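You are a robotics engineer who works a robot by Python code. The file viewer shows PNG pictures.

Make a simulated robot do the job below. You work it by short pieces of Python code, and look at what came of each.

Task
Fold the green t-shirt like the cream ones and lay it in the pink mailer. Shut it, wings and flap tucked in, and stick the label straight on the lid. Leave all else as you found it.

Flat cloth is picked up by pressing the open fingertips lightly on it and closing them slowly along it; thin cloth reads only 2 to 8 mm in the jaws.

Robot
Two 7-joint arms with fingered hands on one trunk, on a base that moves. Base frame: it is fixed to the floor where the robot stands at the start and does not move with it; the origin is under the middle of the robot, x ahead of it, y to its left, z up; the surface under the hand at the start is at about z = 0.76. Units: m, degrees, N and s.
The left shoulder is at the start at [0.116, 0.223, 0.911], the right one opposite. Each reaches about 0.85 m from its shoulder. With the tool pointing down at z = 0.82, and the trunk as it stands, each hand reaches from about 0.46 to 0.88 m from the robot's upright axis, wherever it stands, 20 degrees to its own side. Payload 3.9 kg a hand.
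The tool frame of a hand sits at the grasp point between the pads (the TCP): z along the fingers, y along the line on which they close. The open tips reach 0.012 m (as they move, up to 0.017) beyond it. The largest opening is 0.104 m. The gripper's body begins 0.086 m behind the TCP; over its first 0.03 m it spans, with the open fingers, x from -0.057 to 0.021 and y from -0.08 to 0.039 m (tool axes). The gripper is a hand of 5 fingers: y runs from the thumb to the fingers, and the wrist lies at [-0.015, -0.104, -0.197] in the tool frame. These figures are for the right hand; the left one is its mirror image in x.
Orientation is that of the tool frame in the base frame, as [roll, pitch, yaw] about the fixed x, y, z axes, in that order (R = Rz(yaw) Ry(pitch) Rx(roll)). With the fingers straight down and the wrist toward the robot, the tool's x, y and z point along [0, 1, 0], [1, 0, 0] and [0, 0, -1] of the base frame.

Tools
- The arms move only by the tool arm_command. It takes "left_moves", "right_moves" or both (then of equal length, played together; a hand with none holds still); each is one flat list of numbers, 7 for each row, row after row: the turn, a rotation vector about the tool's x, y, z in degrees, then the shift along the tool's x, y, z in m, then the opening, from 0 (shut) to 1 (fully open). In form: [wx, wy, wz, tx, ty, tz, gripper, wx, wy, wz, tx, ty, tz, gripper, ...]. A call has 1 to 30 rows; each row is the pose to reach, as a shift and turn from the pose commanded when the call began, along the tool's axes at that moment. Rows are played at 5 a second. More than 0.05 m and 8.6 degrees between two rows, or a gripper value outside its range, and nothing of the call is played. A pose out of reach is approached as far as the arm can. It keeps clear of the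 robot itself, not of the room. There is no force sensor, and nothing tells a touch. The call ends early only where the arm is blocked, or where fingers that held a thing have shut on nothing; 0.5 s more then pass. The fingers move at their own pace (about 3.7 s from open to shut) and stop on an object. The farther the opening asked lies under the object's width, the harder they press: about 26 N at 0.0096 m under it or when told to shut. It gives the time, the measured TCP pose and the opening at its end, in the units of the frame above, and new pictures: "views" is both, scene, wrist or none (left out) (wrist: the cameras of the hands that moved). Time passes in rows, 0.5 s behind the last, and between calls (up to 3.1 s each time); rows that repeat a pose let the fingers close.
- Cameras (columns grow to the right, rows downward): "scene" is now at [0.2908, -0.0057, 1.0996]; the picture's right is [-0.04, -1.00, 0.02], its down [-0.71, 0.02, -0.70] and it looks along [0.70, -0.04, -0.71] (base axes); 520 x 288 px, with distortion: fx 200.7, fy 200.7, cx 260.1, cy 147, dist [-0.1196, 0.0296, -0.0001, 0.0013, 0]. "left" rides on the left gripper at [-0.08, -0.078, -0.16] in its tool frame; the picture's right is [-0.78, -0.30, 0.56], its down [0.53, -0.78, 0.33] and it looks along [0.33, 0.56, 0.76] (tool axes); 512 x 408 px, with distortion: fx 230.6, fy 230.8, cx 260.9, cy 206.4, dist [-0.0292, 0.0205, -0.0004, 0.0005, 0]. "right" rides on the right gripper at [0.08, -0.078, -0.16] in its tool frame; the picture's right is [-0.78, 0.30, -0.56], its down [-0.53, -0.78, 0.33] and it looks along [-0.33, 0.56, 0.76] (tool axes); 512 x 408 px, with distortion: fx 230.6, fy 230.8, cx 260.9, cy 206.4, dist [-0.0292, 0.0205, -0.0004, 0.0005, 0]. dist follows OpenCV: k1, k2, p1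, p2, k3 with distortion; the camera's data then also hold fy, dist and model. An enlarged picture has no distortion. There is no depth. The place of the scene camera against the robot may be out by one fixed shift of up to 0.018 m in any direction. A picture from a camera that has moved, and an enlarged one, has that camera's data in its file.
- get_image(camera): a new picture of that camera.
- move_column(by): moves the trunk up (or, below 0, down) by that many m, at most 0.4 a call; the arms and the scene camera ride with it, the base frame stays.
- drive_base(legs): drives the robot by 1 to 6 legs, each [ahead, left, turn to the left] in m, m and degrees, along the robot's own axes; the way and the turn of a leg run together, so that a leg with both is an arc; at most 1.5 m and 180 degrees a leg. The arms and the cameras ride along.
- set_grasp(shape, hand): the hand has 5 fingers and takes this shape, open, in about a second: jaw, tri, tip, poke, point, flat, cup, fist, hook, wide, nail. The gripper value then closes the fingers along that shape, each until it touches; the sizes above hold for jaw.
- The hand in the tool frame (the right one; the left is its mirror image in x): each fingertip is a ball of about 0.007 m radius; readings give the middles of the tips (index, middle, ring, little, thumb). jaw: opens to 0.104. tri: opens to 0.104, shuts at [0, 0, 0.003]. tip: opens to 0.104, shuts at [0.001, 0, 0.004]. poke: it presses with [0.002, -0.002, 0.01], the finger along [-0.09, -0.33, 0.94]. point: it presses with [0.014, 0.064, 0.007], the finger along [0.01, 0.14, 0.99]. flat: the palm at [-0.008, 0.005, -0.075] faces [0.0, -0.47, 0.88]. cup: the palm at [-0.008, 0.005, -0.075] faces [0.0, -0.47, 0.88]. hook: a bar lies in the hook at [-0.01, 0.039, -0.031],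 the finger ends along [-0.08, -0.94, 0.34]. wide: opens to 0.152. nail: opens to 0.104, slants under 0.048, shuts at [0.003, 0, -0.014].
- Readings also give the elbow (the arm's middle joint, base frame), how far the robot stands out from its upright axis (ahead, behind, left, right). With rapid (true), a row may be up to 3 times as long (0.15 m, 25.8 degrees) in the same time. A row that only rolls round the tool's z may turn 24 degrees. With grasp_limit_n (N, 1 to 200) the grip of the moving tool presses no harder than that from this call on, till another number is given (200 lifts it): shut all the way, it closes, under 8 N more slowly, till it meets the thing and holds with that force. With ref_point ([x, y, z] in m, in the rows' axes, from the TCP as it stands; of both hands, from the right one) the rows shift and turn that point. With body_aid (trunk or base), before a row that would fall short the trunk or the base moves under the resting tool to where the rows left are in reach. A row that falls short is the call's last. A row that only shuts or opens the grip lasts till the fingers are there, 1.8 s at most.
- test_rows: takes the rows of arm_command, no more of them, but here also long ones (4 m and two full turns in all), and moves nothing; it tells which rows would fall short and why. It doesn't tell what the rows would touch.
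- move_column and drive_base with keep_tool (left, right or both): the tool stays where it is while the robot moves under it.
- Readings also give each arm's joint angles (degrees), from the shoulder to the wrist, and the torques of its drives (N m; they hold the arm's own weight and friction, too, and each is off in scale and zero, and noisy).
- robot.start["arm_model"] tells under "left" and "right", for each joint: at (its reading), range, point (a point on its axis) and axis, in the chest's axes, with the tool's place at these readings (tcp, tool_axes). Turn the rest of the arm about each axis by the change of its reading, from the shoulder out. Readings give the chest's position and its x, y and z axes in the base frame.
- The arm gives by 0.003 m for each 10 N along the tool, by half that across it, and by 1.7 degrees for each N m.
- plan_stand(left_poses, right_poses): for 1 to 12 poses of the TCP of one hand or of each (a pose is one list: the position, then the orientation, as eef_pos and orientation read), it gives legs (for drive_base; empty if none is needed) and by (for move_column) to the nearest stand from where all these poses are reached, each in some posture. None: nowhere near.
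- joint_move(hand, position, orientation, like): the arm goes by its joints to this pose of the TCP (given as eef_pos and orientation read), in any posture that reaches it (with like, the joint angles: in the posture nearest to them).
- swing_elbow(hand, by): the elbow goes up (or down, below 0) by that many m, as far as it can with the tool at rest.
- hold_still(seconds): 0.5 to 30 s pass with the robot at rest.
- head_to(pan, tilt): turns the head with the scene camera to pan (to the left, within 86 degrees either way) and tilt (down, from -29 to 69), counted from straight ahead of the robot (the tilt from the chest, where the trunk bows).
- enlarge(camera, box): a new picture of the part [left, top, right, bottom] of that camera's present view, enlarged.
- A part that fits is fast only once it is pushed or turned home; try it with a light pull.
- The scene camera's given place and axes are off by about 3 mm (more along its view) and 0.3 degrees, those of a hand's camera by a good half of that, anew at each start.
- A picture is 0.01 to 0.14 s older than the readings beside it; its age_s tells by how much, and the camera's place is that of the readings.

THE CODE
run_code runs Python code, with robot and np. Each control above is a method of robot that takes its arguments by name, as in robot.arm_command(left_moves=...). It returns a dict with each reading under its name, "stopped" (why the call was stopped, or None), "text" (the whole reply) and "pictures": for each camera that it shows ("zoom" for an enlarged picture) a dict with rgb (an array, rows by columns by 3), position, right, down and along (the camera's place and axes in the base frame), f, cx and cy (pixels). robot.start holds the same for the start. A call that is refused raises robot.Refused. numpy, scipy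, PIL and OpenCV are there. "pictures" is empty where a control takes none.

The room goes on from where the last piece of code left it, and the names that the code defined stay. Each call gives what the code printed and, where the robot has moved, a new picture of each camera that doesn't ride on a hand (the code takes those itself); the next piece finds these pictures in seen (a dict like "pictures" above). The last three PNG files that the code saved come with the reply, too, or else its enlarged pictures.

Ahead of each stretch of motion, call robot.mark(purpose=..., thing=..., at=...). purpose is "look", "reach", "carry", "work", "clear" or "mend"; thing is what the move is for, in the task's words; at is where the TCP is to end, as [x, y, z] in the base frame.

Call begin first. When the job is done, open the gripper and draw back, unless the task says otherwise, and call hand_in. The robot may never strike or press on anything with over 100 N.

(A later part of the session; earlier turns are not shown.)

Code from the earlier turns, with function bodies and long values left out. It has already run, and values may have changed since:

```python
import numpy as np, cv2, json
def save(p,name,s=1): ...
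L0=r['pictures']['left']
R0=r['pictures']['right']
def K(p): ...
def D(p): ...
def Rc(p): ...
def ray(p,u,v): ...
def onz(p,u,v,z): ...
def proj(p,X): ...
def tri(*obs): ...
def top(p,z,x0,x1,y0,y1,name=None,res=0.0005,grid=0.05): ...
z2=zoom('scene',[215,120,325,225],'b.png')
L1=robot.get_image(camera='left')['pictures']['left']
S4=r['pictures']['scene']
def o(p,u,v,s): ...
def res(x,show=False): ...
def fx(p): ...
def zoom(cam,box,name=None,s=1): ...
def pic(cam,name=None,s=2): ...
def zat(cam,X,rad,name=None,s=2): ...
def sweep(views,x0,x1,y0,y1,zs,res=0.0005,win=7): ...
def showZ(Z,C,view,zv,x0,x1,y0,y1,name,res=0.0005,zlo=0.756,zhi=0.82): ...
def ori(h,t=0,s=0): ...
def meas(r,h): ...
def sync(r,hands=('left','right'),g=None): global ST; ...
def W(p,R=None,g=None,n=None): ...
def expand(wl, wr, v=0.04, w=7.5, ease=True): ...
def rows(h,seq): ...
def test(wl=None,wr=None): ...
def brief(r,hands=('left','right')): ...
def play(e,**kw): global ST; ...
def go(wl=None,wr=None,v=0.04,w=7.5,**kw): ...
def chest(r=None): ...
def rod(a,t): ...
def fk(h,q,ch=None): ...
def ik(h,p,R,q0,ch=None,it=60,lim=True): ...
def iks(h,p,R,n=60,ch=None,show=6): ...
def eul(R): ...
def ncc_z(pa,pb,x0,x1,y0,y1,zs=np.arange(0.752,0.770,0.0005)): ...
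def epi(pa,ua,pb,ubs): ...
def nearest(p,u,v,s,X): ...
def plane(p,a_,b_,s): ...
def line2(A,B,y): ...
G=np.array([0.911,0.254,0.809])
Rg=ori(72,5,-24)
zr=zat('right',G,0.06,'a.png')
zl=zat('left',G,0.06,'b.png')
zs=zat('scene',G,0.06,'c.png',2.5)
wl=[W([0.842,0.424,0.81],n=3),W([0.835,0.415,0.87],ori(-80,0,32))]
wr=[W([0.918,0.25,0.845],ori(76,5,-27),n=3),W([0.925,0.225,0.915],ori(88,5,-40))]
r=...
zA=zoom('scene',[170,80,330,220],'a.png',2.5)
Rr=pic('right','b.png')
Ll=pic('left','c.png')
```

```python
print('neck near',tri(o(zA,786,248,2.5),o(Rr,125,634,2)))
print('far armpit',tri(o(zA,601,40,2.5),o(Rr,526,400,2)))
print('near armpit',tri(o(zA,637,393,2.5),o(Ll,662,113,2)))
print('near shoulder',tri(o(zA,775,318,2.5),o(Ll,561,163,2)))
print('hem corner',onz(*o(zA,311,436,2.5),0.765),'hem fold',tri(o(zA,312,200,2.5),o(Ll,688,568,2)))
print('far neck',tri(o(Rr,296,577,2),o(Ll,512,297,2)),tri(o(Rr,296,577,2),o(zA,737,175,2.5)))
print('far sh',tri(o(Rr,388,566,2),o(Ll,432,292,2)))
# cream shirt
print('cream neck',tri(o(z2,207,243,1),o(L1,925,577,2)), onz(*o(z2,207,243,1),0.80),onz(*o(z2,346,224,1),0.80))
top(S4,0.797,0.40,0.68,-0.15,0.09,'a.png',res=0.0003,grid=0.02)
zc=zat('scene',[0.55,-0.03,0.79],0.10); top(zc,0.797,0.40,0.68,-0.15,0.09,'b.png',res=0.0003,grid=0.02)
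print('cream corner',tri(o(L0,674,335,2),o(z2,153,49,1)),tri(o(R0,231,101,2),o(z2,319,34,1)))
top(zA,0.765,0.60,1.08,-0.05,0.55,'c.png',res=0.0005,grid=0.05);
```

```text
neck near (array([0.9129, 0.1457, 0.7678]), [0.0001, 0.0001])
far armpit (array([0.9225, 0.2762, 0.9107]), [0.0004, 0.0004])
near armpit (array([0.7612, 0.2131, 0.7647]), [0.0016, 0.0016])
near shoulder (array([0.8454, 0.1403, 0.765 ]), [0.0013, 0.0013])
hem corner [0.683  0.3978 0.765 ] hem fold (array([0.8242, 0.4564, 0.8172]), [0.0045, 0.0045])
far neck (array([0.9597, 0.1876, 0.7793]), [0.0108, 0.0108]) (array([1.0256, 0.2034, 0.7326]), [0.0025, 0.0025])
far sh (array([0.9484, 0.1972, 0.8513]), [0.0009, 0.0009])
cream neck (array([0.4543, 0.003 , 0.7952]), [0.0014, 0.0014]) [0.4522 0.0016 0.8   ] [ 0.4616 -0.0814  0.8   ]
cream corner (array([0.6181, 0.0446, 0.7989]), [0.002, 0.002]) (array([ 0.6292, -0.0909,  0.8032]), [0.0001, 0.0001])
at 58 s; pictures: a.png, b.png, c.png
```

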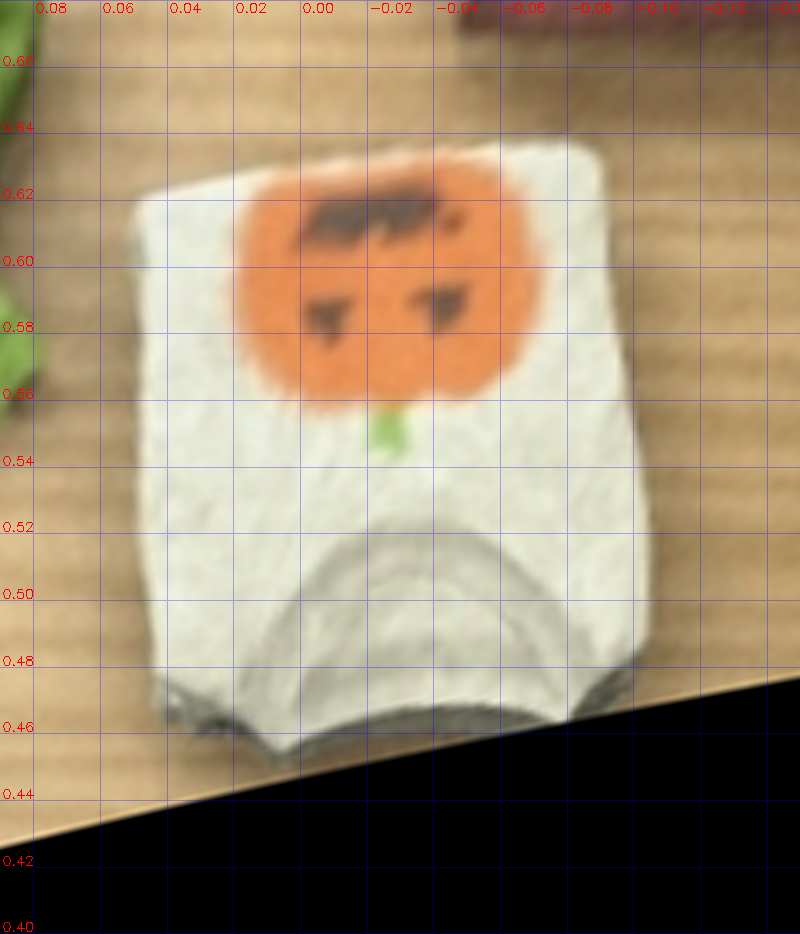

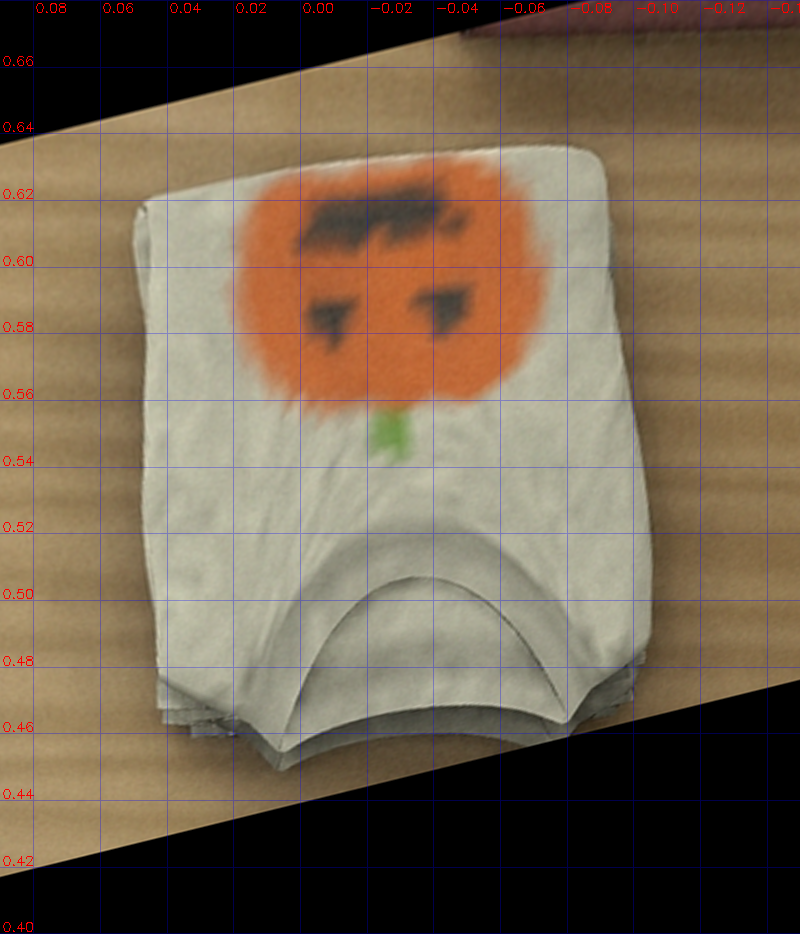

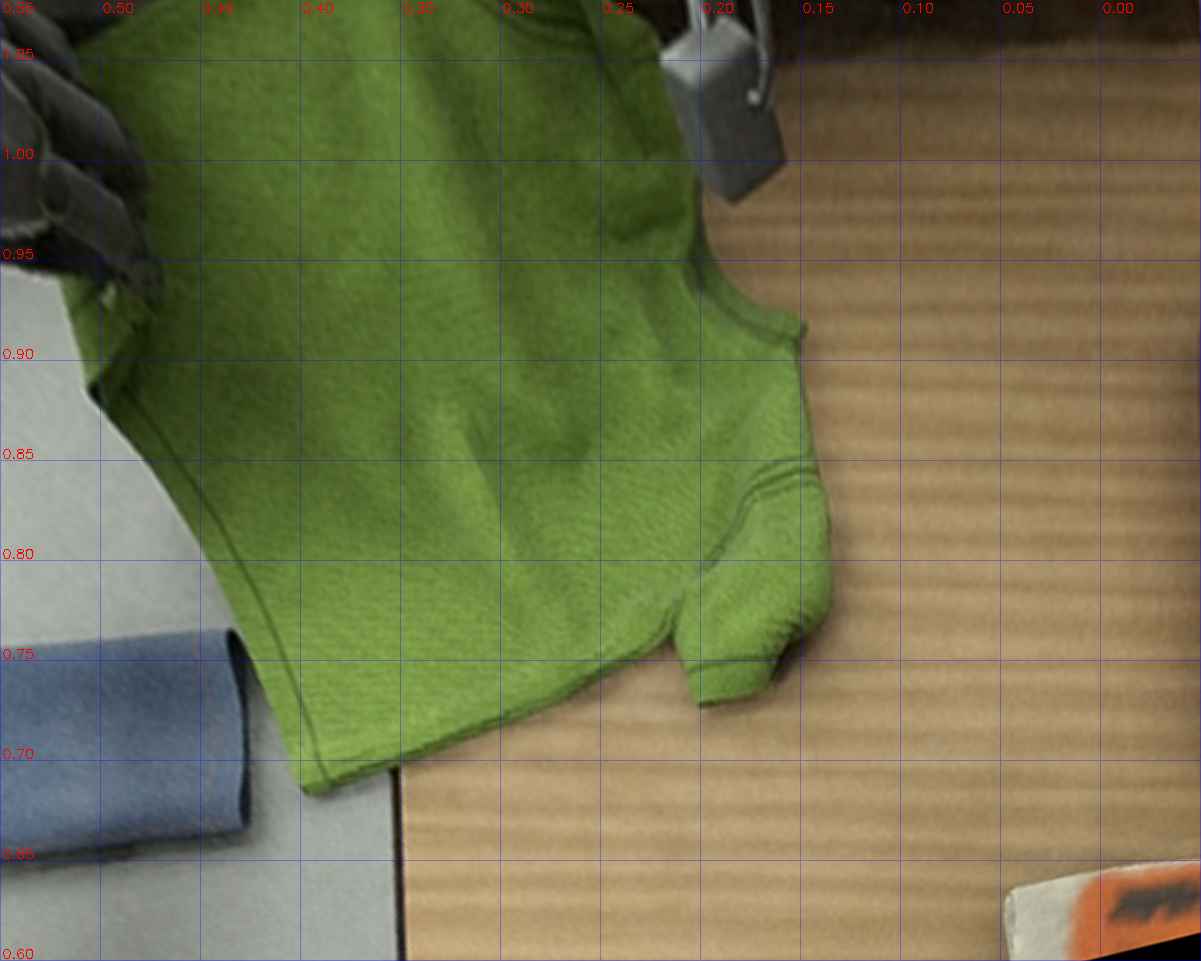

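```python
wl=[W([0.79,0.40,0.93],ori(-80,8,28)),W([0.70,0.375,1.03],ori(-78,18,20)),W([0.615,0.325,1.10],ori(-78,25,15))]
wr=[W([0.875,0.20,0.965],ori(90,10,-35)),W([0.78,0.168,1.055],ori(92,20,-25)),W([0.68,0.112,1.118],ori(92,25,-18))]
for a_,b_ in zip(wl,wr): print(np.linalg.norm(a_[0]-b_[0]))
test(wl,wr)
```

```text
0.22011360703055136
0.22332487546173624
0.22342336493751055
every row is in reach
left fingertips at the last pose, as now bent (base frame): [[0.613, 0.31, 1.099], [0.628, 0.321, 1.103], [0.64, 0.332, 1.108], [0.652, 0.337, 1.123], [0.614, 0.323, 1.101]]
right fingertips at the last pose, as now bent (base frame): [[0.675, 0.124, 1.116], [0.692, 0.119, 1.121], [0.706, 0.11, 1.126], [0.716, 0.106, 1.142], [0.681, 0.111, 1.118]]
at 58 s; pictures: scene
```

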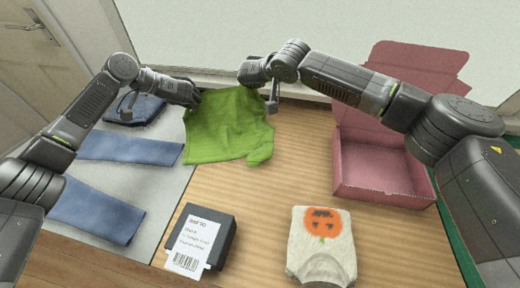

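```python
def setd(wl,wr,d):
    return [W(a[0]+(b[0]-a[0])/np.linalg.norm(b[0]-a[0])*d,b[1],b[2],b[3]) for a,b in zip(wl,wr)]
wr=setd(wl,wr,0.218)
robot.mark(purpose="carry",thing="green t-shirt",at=[0.68,0.115,1.118])
r=go(wl,wr,v=0.025)
Sx=pic('scene','a.png',3);Rr=pic('right','b.png'); Ll=pic('left','c.png')
```

```text
left pos [0.6152 0.3252 1.1007] err mm [0.2 0.2 0.7] ang err 0.3 w 0.0025 q [78.6, 61.0, -34.9, 105.0, 126.3, -75.1, -45.5] elbow [0.323, 0.574, 1.041] tq [9.89, 3.2, 6.5, -0.18, 0.31, 0.79, 0.07]
right pos [0.6775 0.1167 1.1178] err mm [-0.9 -0.5  0.2] ang err 0.2 w 0.0 q [104.4, 46.7, -64.2, 118.0, 93.1, -52.1, -1.1] elbow [0.62, -0.334, 1.118] tq [12.97, 0.29, 6.52, -2.78, -0.3, 0.87, 0.05]
t 62.1 stopped None chest [0.2463, 0.0366, 1.0849]
at 63 s; pictures: scene, a.png, b.png, c.png
```

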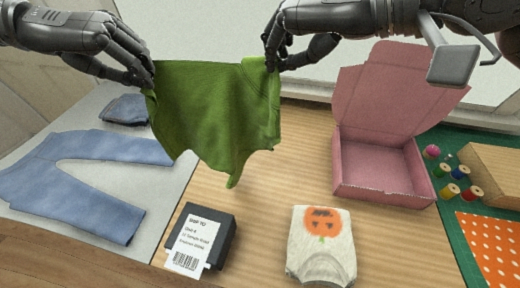

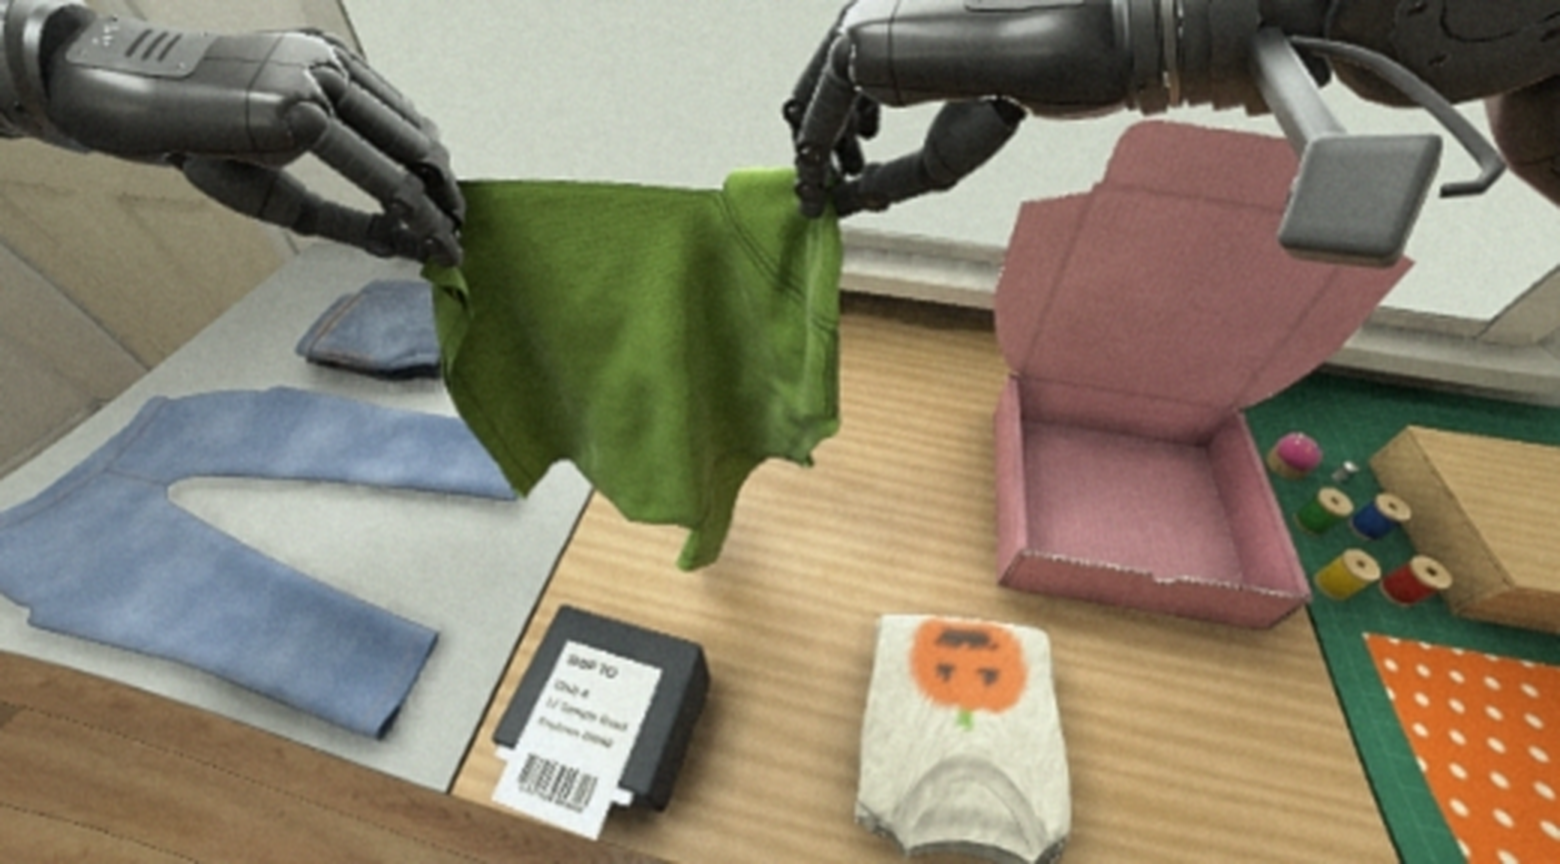

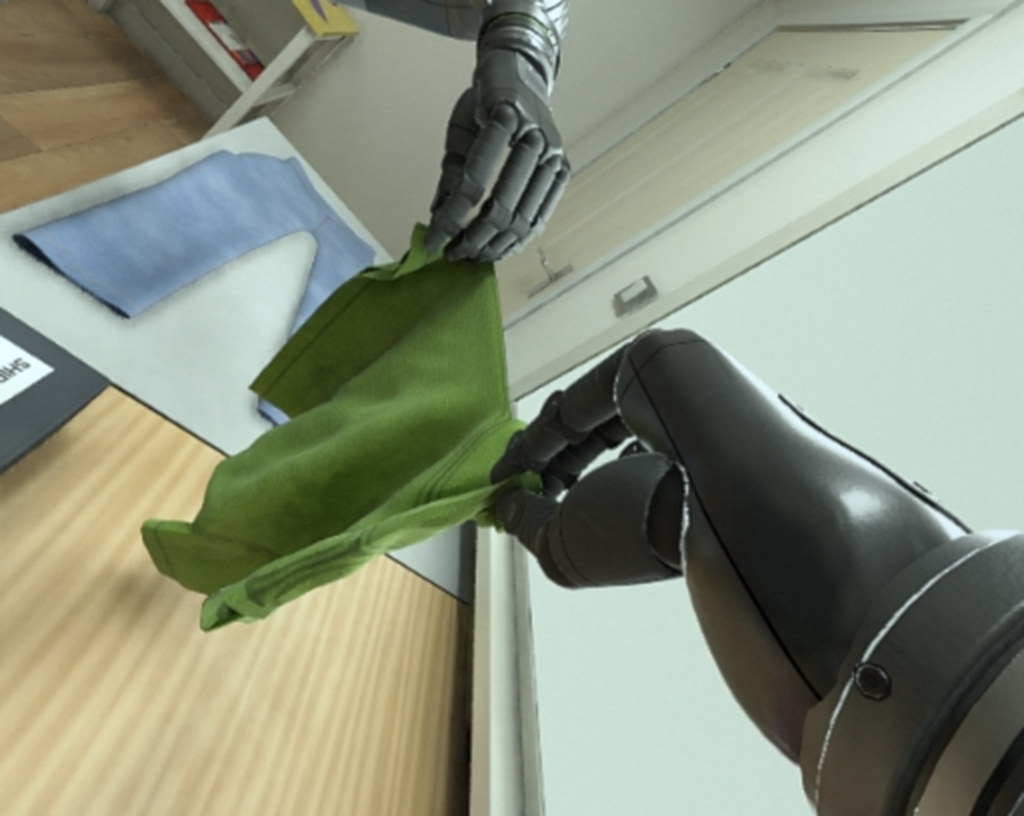

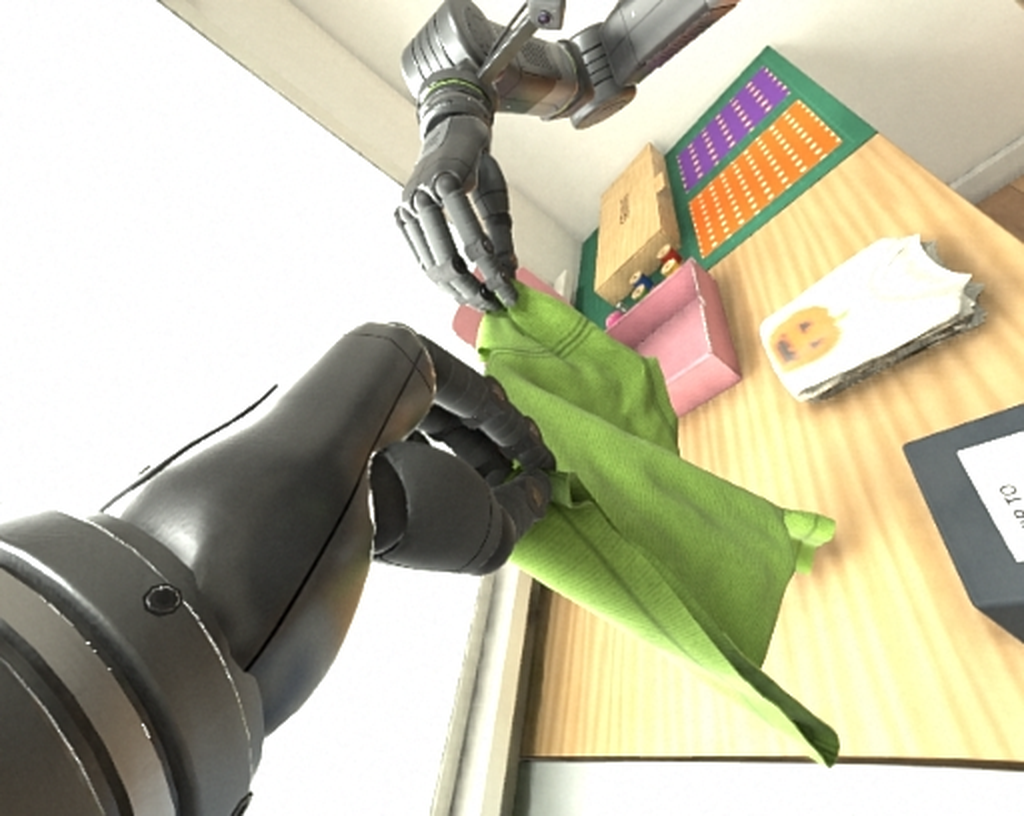

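```python
def uvec(a): return np.array([np.cos(np.radians(a)),np.sin(np.radians(a)),0])
Lp=[[0.58,0.275,1.10],[0.665,0.32,1.01],[0.78,0.368,0.91],[0.88,0.402,0.84]]
dz=[0.018,0.02,0.025,0.028]
RL=[ori(-85,25,12),ori(-85,18,20),ori(-85,8,30),ori(-85,3,38)]
RR=[ori(95,25,-15),ori(95,18,-22),ori(92,10,-33),ori(90,5,-44)]
wl=[W(p,R) for p,R in zip(Lp,RL)]
wr=setd(wl,[W(np.array(p)+0.22*uvec(-78)+[0,0,d],R) for p,R,d in zip(Lp,RR,dz)],0.221)
print([w[0] for w in wr]); test(wl,wr)
```

```text
[array([0.6258, 0.0595, 1.118 ]), array([0.7108, 0.1047, 1.03  ]), array([0.8257, 0.1532, 0.935 ]), array([0.9256, 0.1876, 0.8679])]
every row is in reach
left fingertips at the last pose, as now bent (base frame): [[0.879, 0.388, 0.832], [0.892, 0.396, 0.845], [0.901, 0.403, 0.858], [0.907, 0.4, 0.876], [0.879, 0.4, 0.84]]
right fingertips at the last pose, as now bent (base frame): [[0.925, 0.199, 0.862], [0.936, 0.195, 0.874], [0.946, 0.187, 0.888], [0.947, 0.187, 0.906], [0.926, 0.186, 0.869]]
at 65 s; pictures: scene
```

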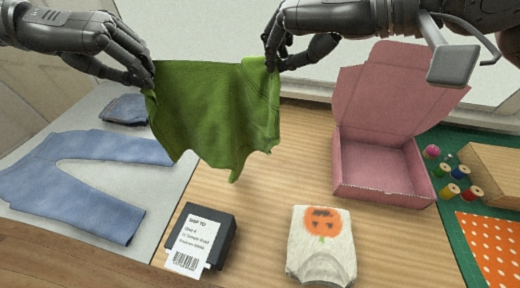

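```python
robot.mark(purpose="carry",thing="green t-shirt",at=[0.926,0.188,0.868])
r=go(wl,wr,v=0.02)
zA=zoom('scene',[170,90,330,230],'a.png',2.5);Rr=pic('right','b.png'); Ll=pic('left')
top(zA,0.765,0.55,1.03,-0.05,0.55,'c.png',res=0.0005,grid=0.05);
```

```text
left pos [0.8798 0.4016 0.8407] err mm [-0.2 -0.4  0.7] ang err 0.3 w 0.0023 q [73.0, 29.3, -46.8, 50.7, 97.3, -65.2, -107.6] elbow [0.459, 0.47, 0.972] tq [16.66, 3.57, 5.81, 4.14, 0.38, 0.72, 0.16]
right pos [0.9248 0.1871 0.8687] err mm [-0.8 -0.5  0.8] ang err 0.2 w 0.0 q [86.2, 22.3, -83.9, 75.7, 53.1, -34.7, -22.7] elbow [0.659, -0.201, 1.022] tq [18.92, 1.72, 7.52, 0.59, -0.6, 0.69, 0.17]
t 70.9 stopped None chest [0.2483, 0.0371, 1.085]
at 72 s; pictures: scene, a.png, b.png, c.png
```

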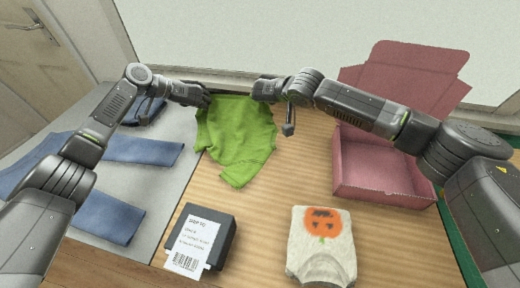

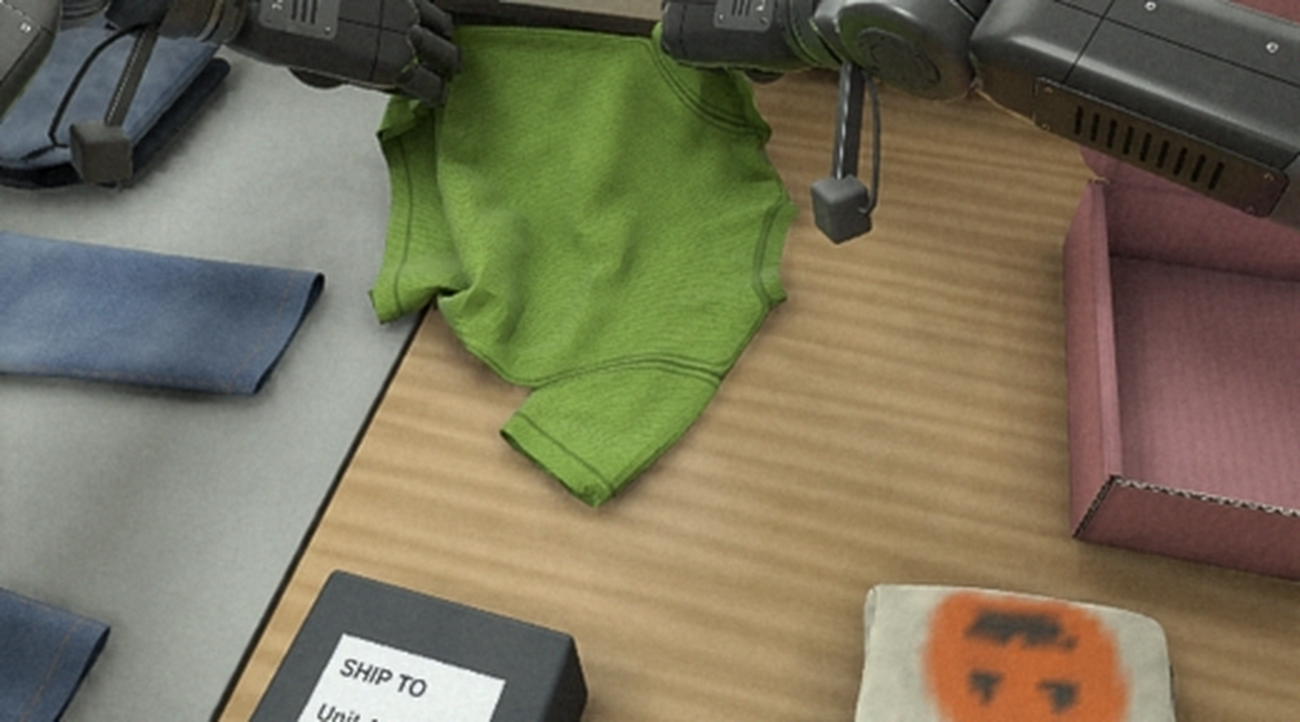

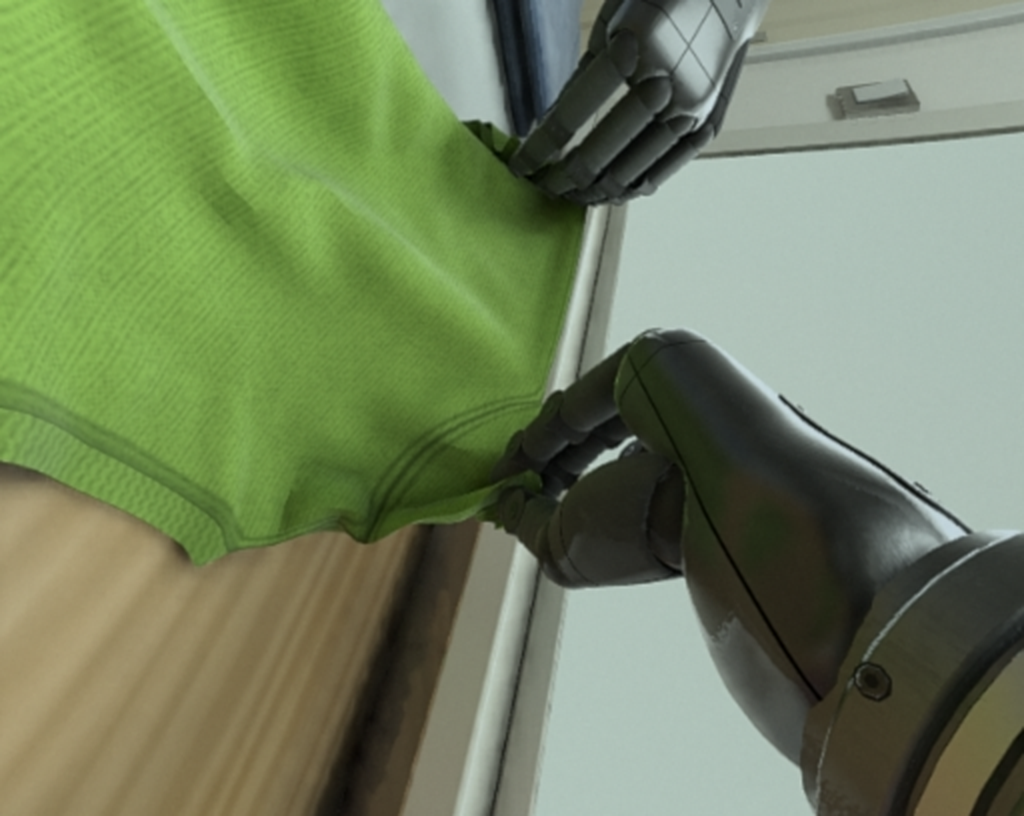

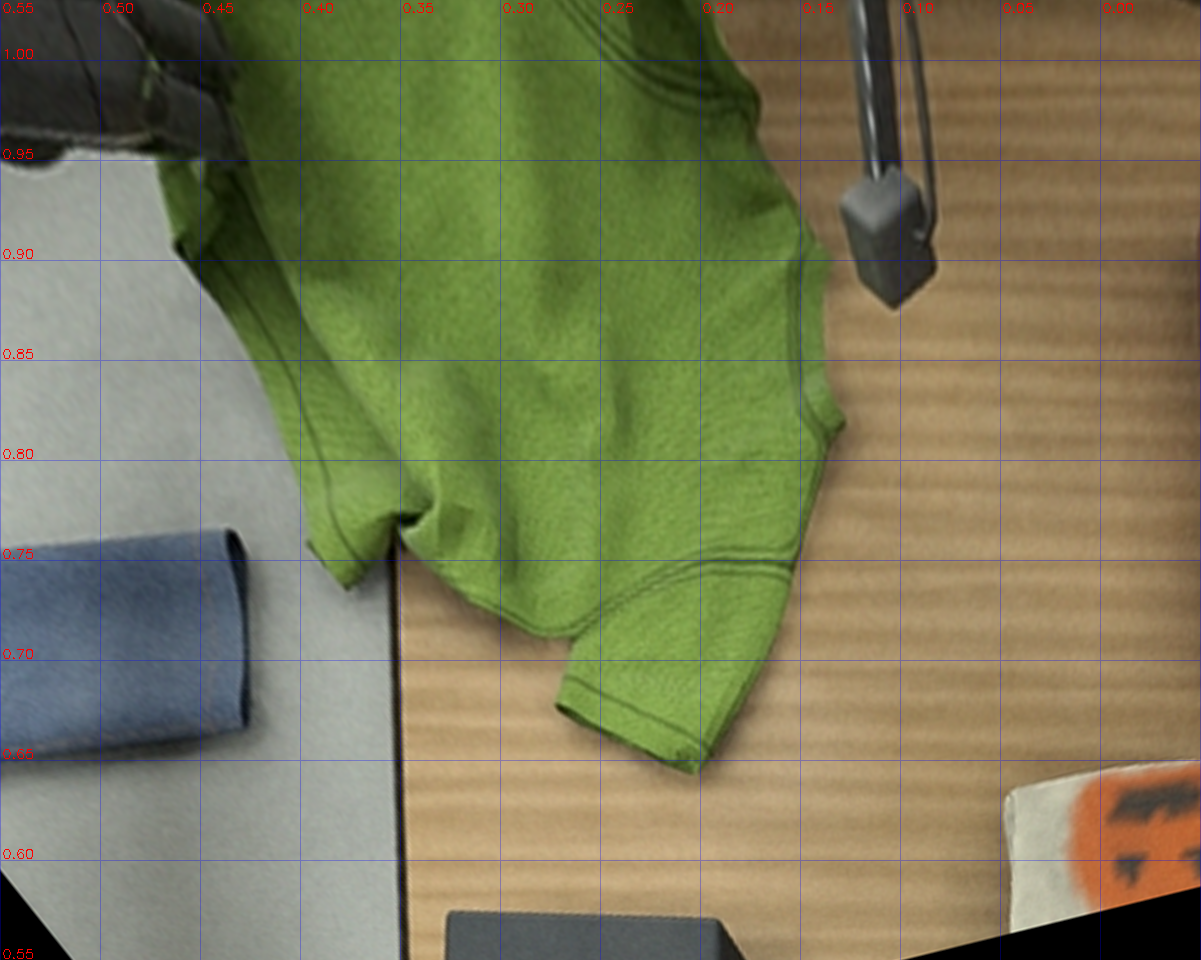

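```python
print('far neck',tri(o(zA,797,209,2.5),o(Rr,197,567,2)),'far sh',tri(o(zA,771,136,2.5),o(Rr,366,541,2)),'far armpit',tri(o(zA,652,38,2.5),o(Rr,541,397,2)))
robot.mark(purpose="work",thing="green t-shirt",at=[0.945,0.236,0.856])
wl=[W([0.925,0.456,0.82],ori(-75,5,44))]
wr=setd(wl,[W([0.945,0.238,0.856],ori(88,5,-46))],0.222)
test(wl,wr)
```

```text
far neck (array([0.8964, 0.1332, 0.7688]), [0.0024, 0.0024]) far sh (array([0.9259, 0.161 , 0.8085]), [0.0005, 0.0005]) far armpit (array([0.9334, 0.2485, 0.8676]), [0.0017, 0.0017])
every row is in reach
left fingertips at the last pose, as now bent (base frame): [[0.928, 0.442, 0.813], [0.937, 0.452, 0.826], [0.944, 0.461, 0.84], [0.948, 0.459, 0.859], [0.924, 0.453, 0.82]]
right fingertips at the last pose, as now bent (base frame): [[0.945, 0.25, 0.85], [0.956, 0.245, 0.862], [0.964, 0.236, 0.877], [0.965, 0.237, 0.895], [0.945, 0.238, 0.856]]
at 72 s; pictures: scene
```

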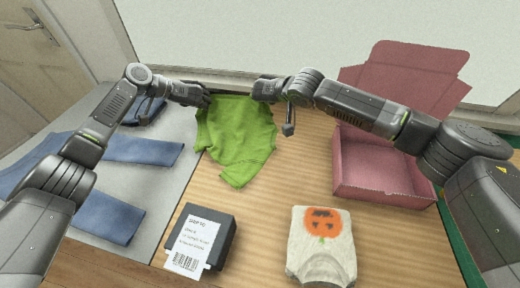

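```python
wl=[W([0.925,0.456,0.82],ori(-78,5,44))]
wr=setd(wl,[W([0.937,0.236,0.838],ori(88,5,-46))],0.222)
r=go(wl,wr,v=0.015)
zA=zoom('scene',[170,90,330,230],'a.png',2.5);Rr=pic('right','b.png'); Ll=pic('left')
top(zA,0.765,0.55,1.03,-0.05,0.55,'c.png',res=0.0005,grid=0.05);
```

```text
left pos [0.9263 0.4562 0.8207] err mm [1.3 0.2 0.7] ang err 0.3 w 0.0023 q [77.9, 20.8, -40.9, 23.6, 99.6, -60.6, -126.7] elbow [0.495, 0.434, 0.991] tq [18.26, 3.73, 3.79, 4.79, 0.49, 0.82, 0.16]
right pos [0.937  0.2354 0.8386] err mm [-0.1  0.3  0.5] ang err 0.1 w 0.0 q [82.8, 12.2, -83.3, 63.9, 43.9, -31.9, -18.7] elbow [0.654, -0.144, 1.001] tq [19.7, 2.0, 6.48, 0.77, -0.51, 0.45, 0.09]
t 74.3 stopped None chest [0.2485, 0.0374, 1.085]
at 74 s; pictures: scene, a.png, b.png, c.png
```

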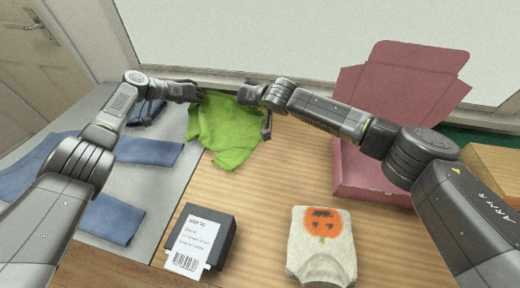

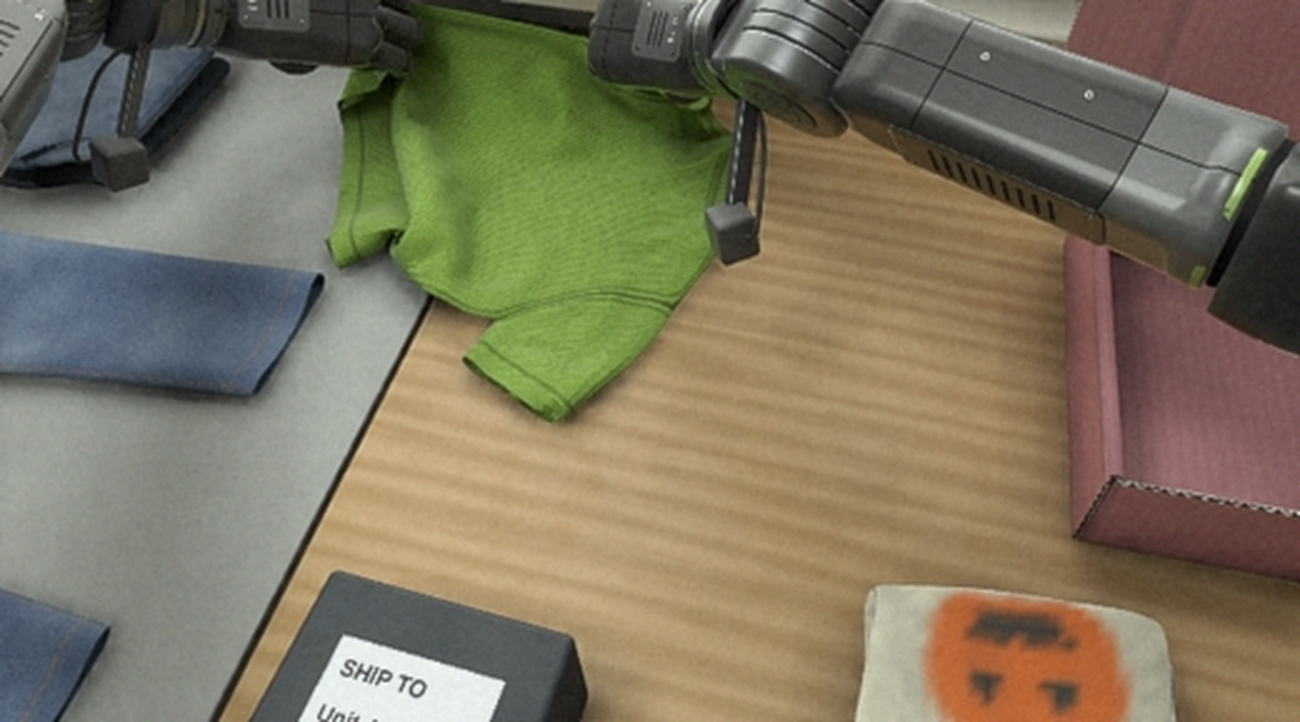

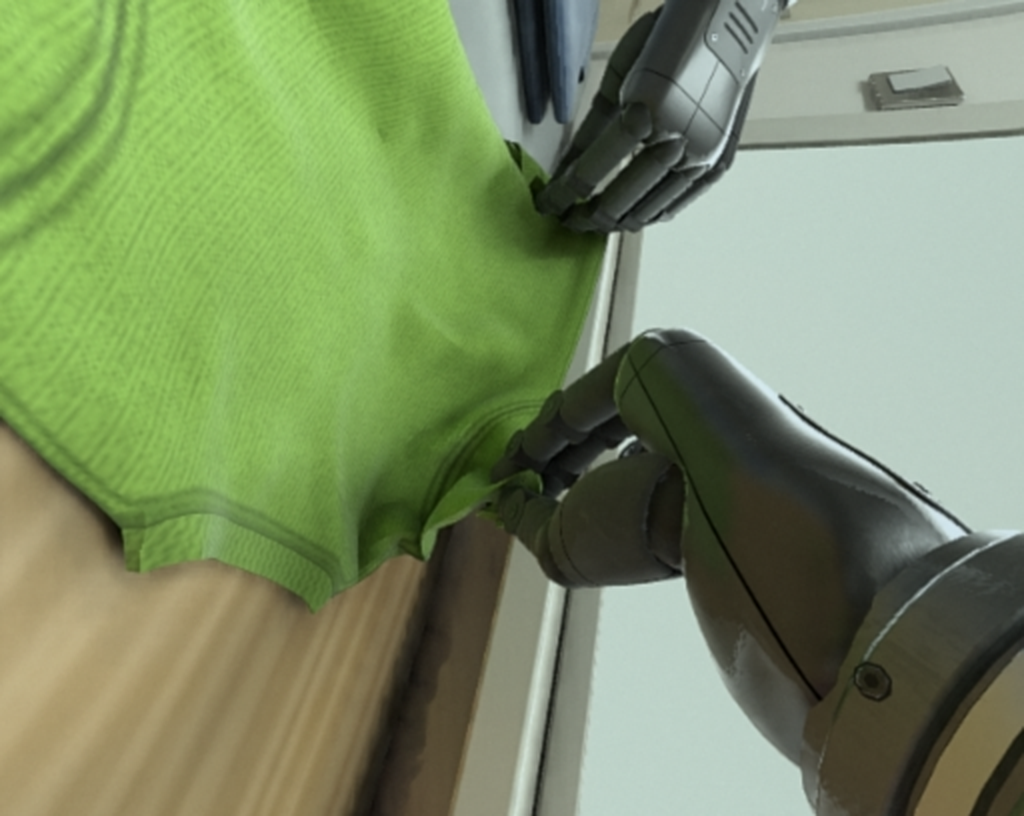

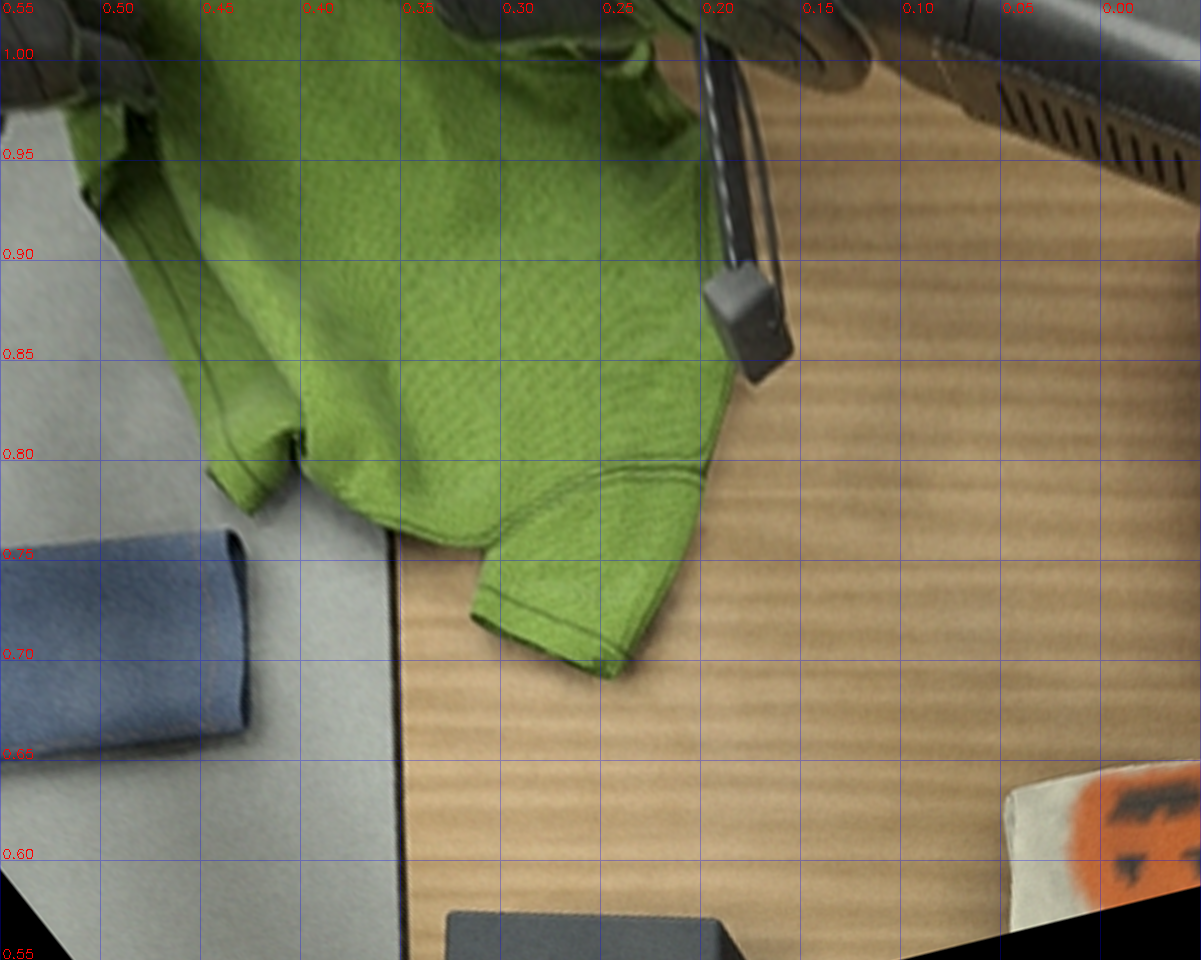

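```python
nn=onz(*o(Rr,133,572,2),0.768); nf=onz(*o(Rr,316,612,2),0.768); print(nn,nf,np.linalg.norm(nn-nf))
for nm,u in dict(armpit=(497,318),shoulder=(670,311),slv_out=(560,422),slv_in=(464,360),corner=(339,268),c2=(326,243)).items(): print(nm,onz(*o(zA,*u,2.5),0.765))
print('far armpit',tri(o(zA,590,38,2.5),o(Rr,563,398,2)))
save(Ll,'a.png',2)
```

```text
[0.8616 0.1698 0.768 ] [0.9428 0.1789 0.768 ] 0.08168654080850653
armpit [0.7577 0.306  0.765 ]
shoulder [0.7902 0.1989 0.765 ]
slv_out [0.692  0.2401 0.765 ]
slv_in [0.7211 0.3135 0.765 ]
corner [0.7728 0.4256 0.765 ]
c2 [0.7918 0.4452 0.765 ]
far armpit (array([0.9503, 0.2994, 0.8481]), [0.0011, 0.0011])
at 74 s; pictures: a.png
```

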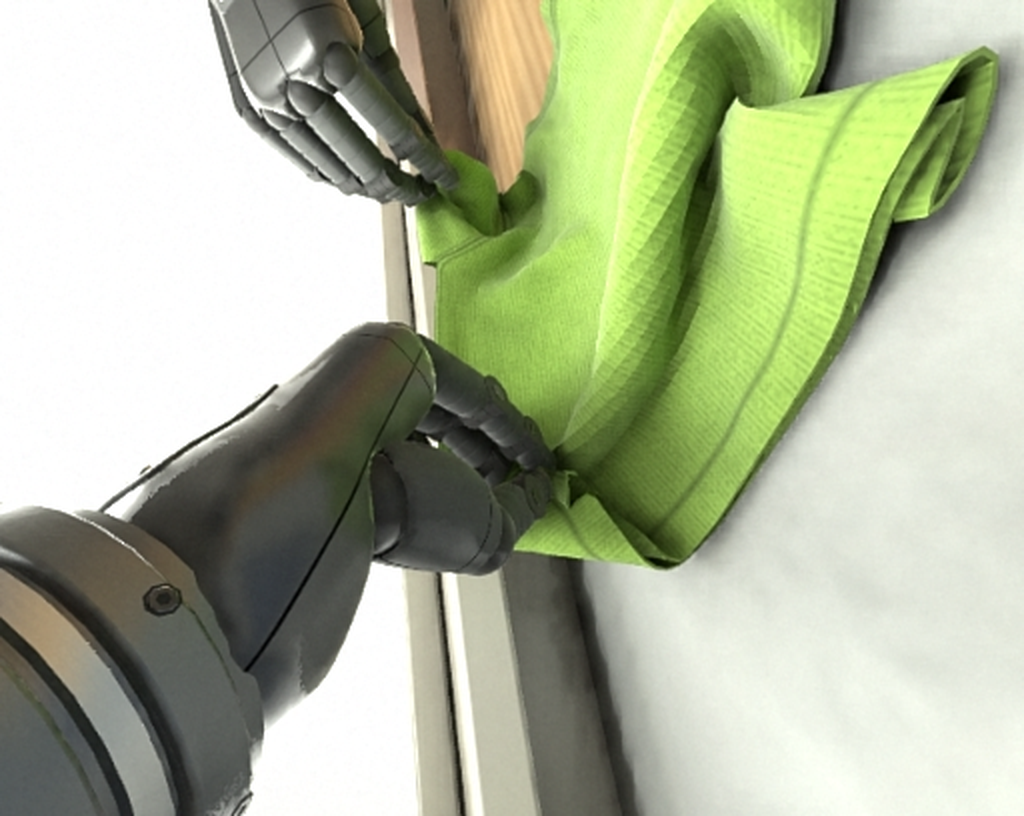

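```python
robot.mark(purpose="work",thing="green t-shirt, first side fold",at=[0.882,0.263,0.79])
wl=[W([0.903,0.474,0.815],ori(-80,5,42)),W([0.874,0.483,0.789],ori(-85,3,36))]
wr=setd(wl,[W([0.915,0.252,0.828],ori(98,5,-42)),W([0.882,0.26,0.79],ori(110,3,-34))],0.223)
test(wl,wr)
r=go(wl,wr,v=0.012)
zA=zoom('scene',[170,80,330,220],'a.png',2.5);Rr=pic('right','b.png'); Ll=pic('left','c.png')
```

```text
left hand would fall short: row 2 (row 2: the arm is stretched; short by 0.007 m and 2.0 degrees; the last pose is in reach with the trunk moved by -0.1 m; with body_aid the robot looks for a place from which the rows are in reach)
left fingertips at the last pose, as now bent (base frame): [[0.873, 0.47, 0.782], [0.886, 0.477, 0.793], [0.896, 0.483, 0.806], [0.903, 0.481, 0.824], [0.873, 0.48, 0.789]]
right fingertips at the last pose, as now bent (base frame): [[0.876, 0.27, 0.783], [0.89, 0.271, 0.794], [0.904, 0.268, 0.806], [0.908, 0.271, 0.824], [0.883, 0.26, 0.791]]
left pos [0.8793 0.482  0.7939] err mm [ 5.3 -1.   4.9] ang err 1.3 w 0.0023 q [81.4, 21.4, -46.4, 12.3, 103.8, -72.3, -134.7] elbow [0.498, 0.437, 1.008] tq [17.77, 2.71, 3.21, 4.55, 0.67, 0.35, 0.18]
right pos [0.882  0.2604 0.7904] err mm [0.  0.3 0.4] ang err 0.2 w 0.0 q [81.2, 8.7, -81.8, 53.2, 95.7, -37.2, -74.7] elbow [0.65, -0.125, 0.992] tq [19.62, 0.78, 5.42, 1.53, 0.1, 0.81, 0.19]
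t 76.6 stopped None chest [0.2483, 0.0376, 1.0851]
at 77 s; pictures: scene, a.png, b.png, c.png
```

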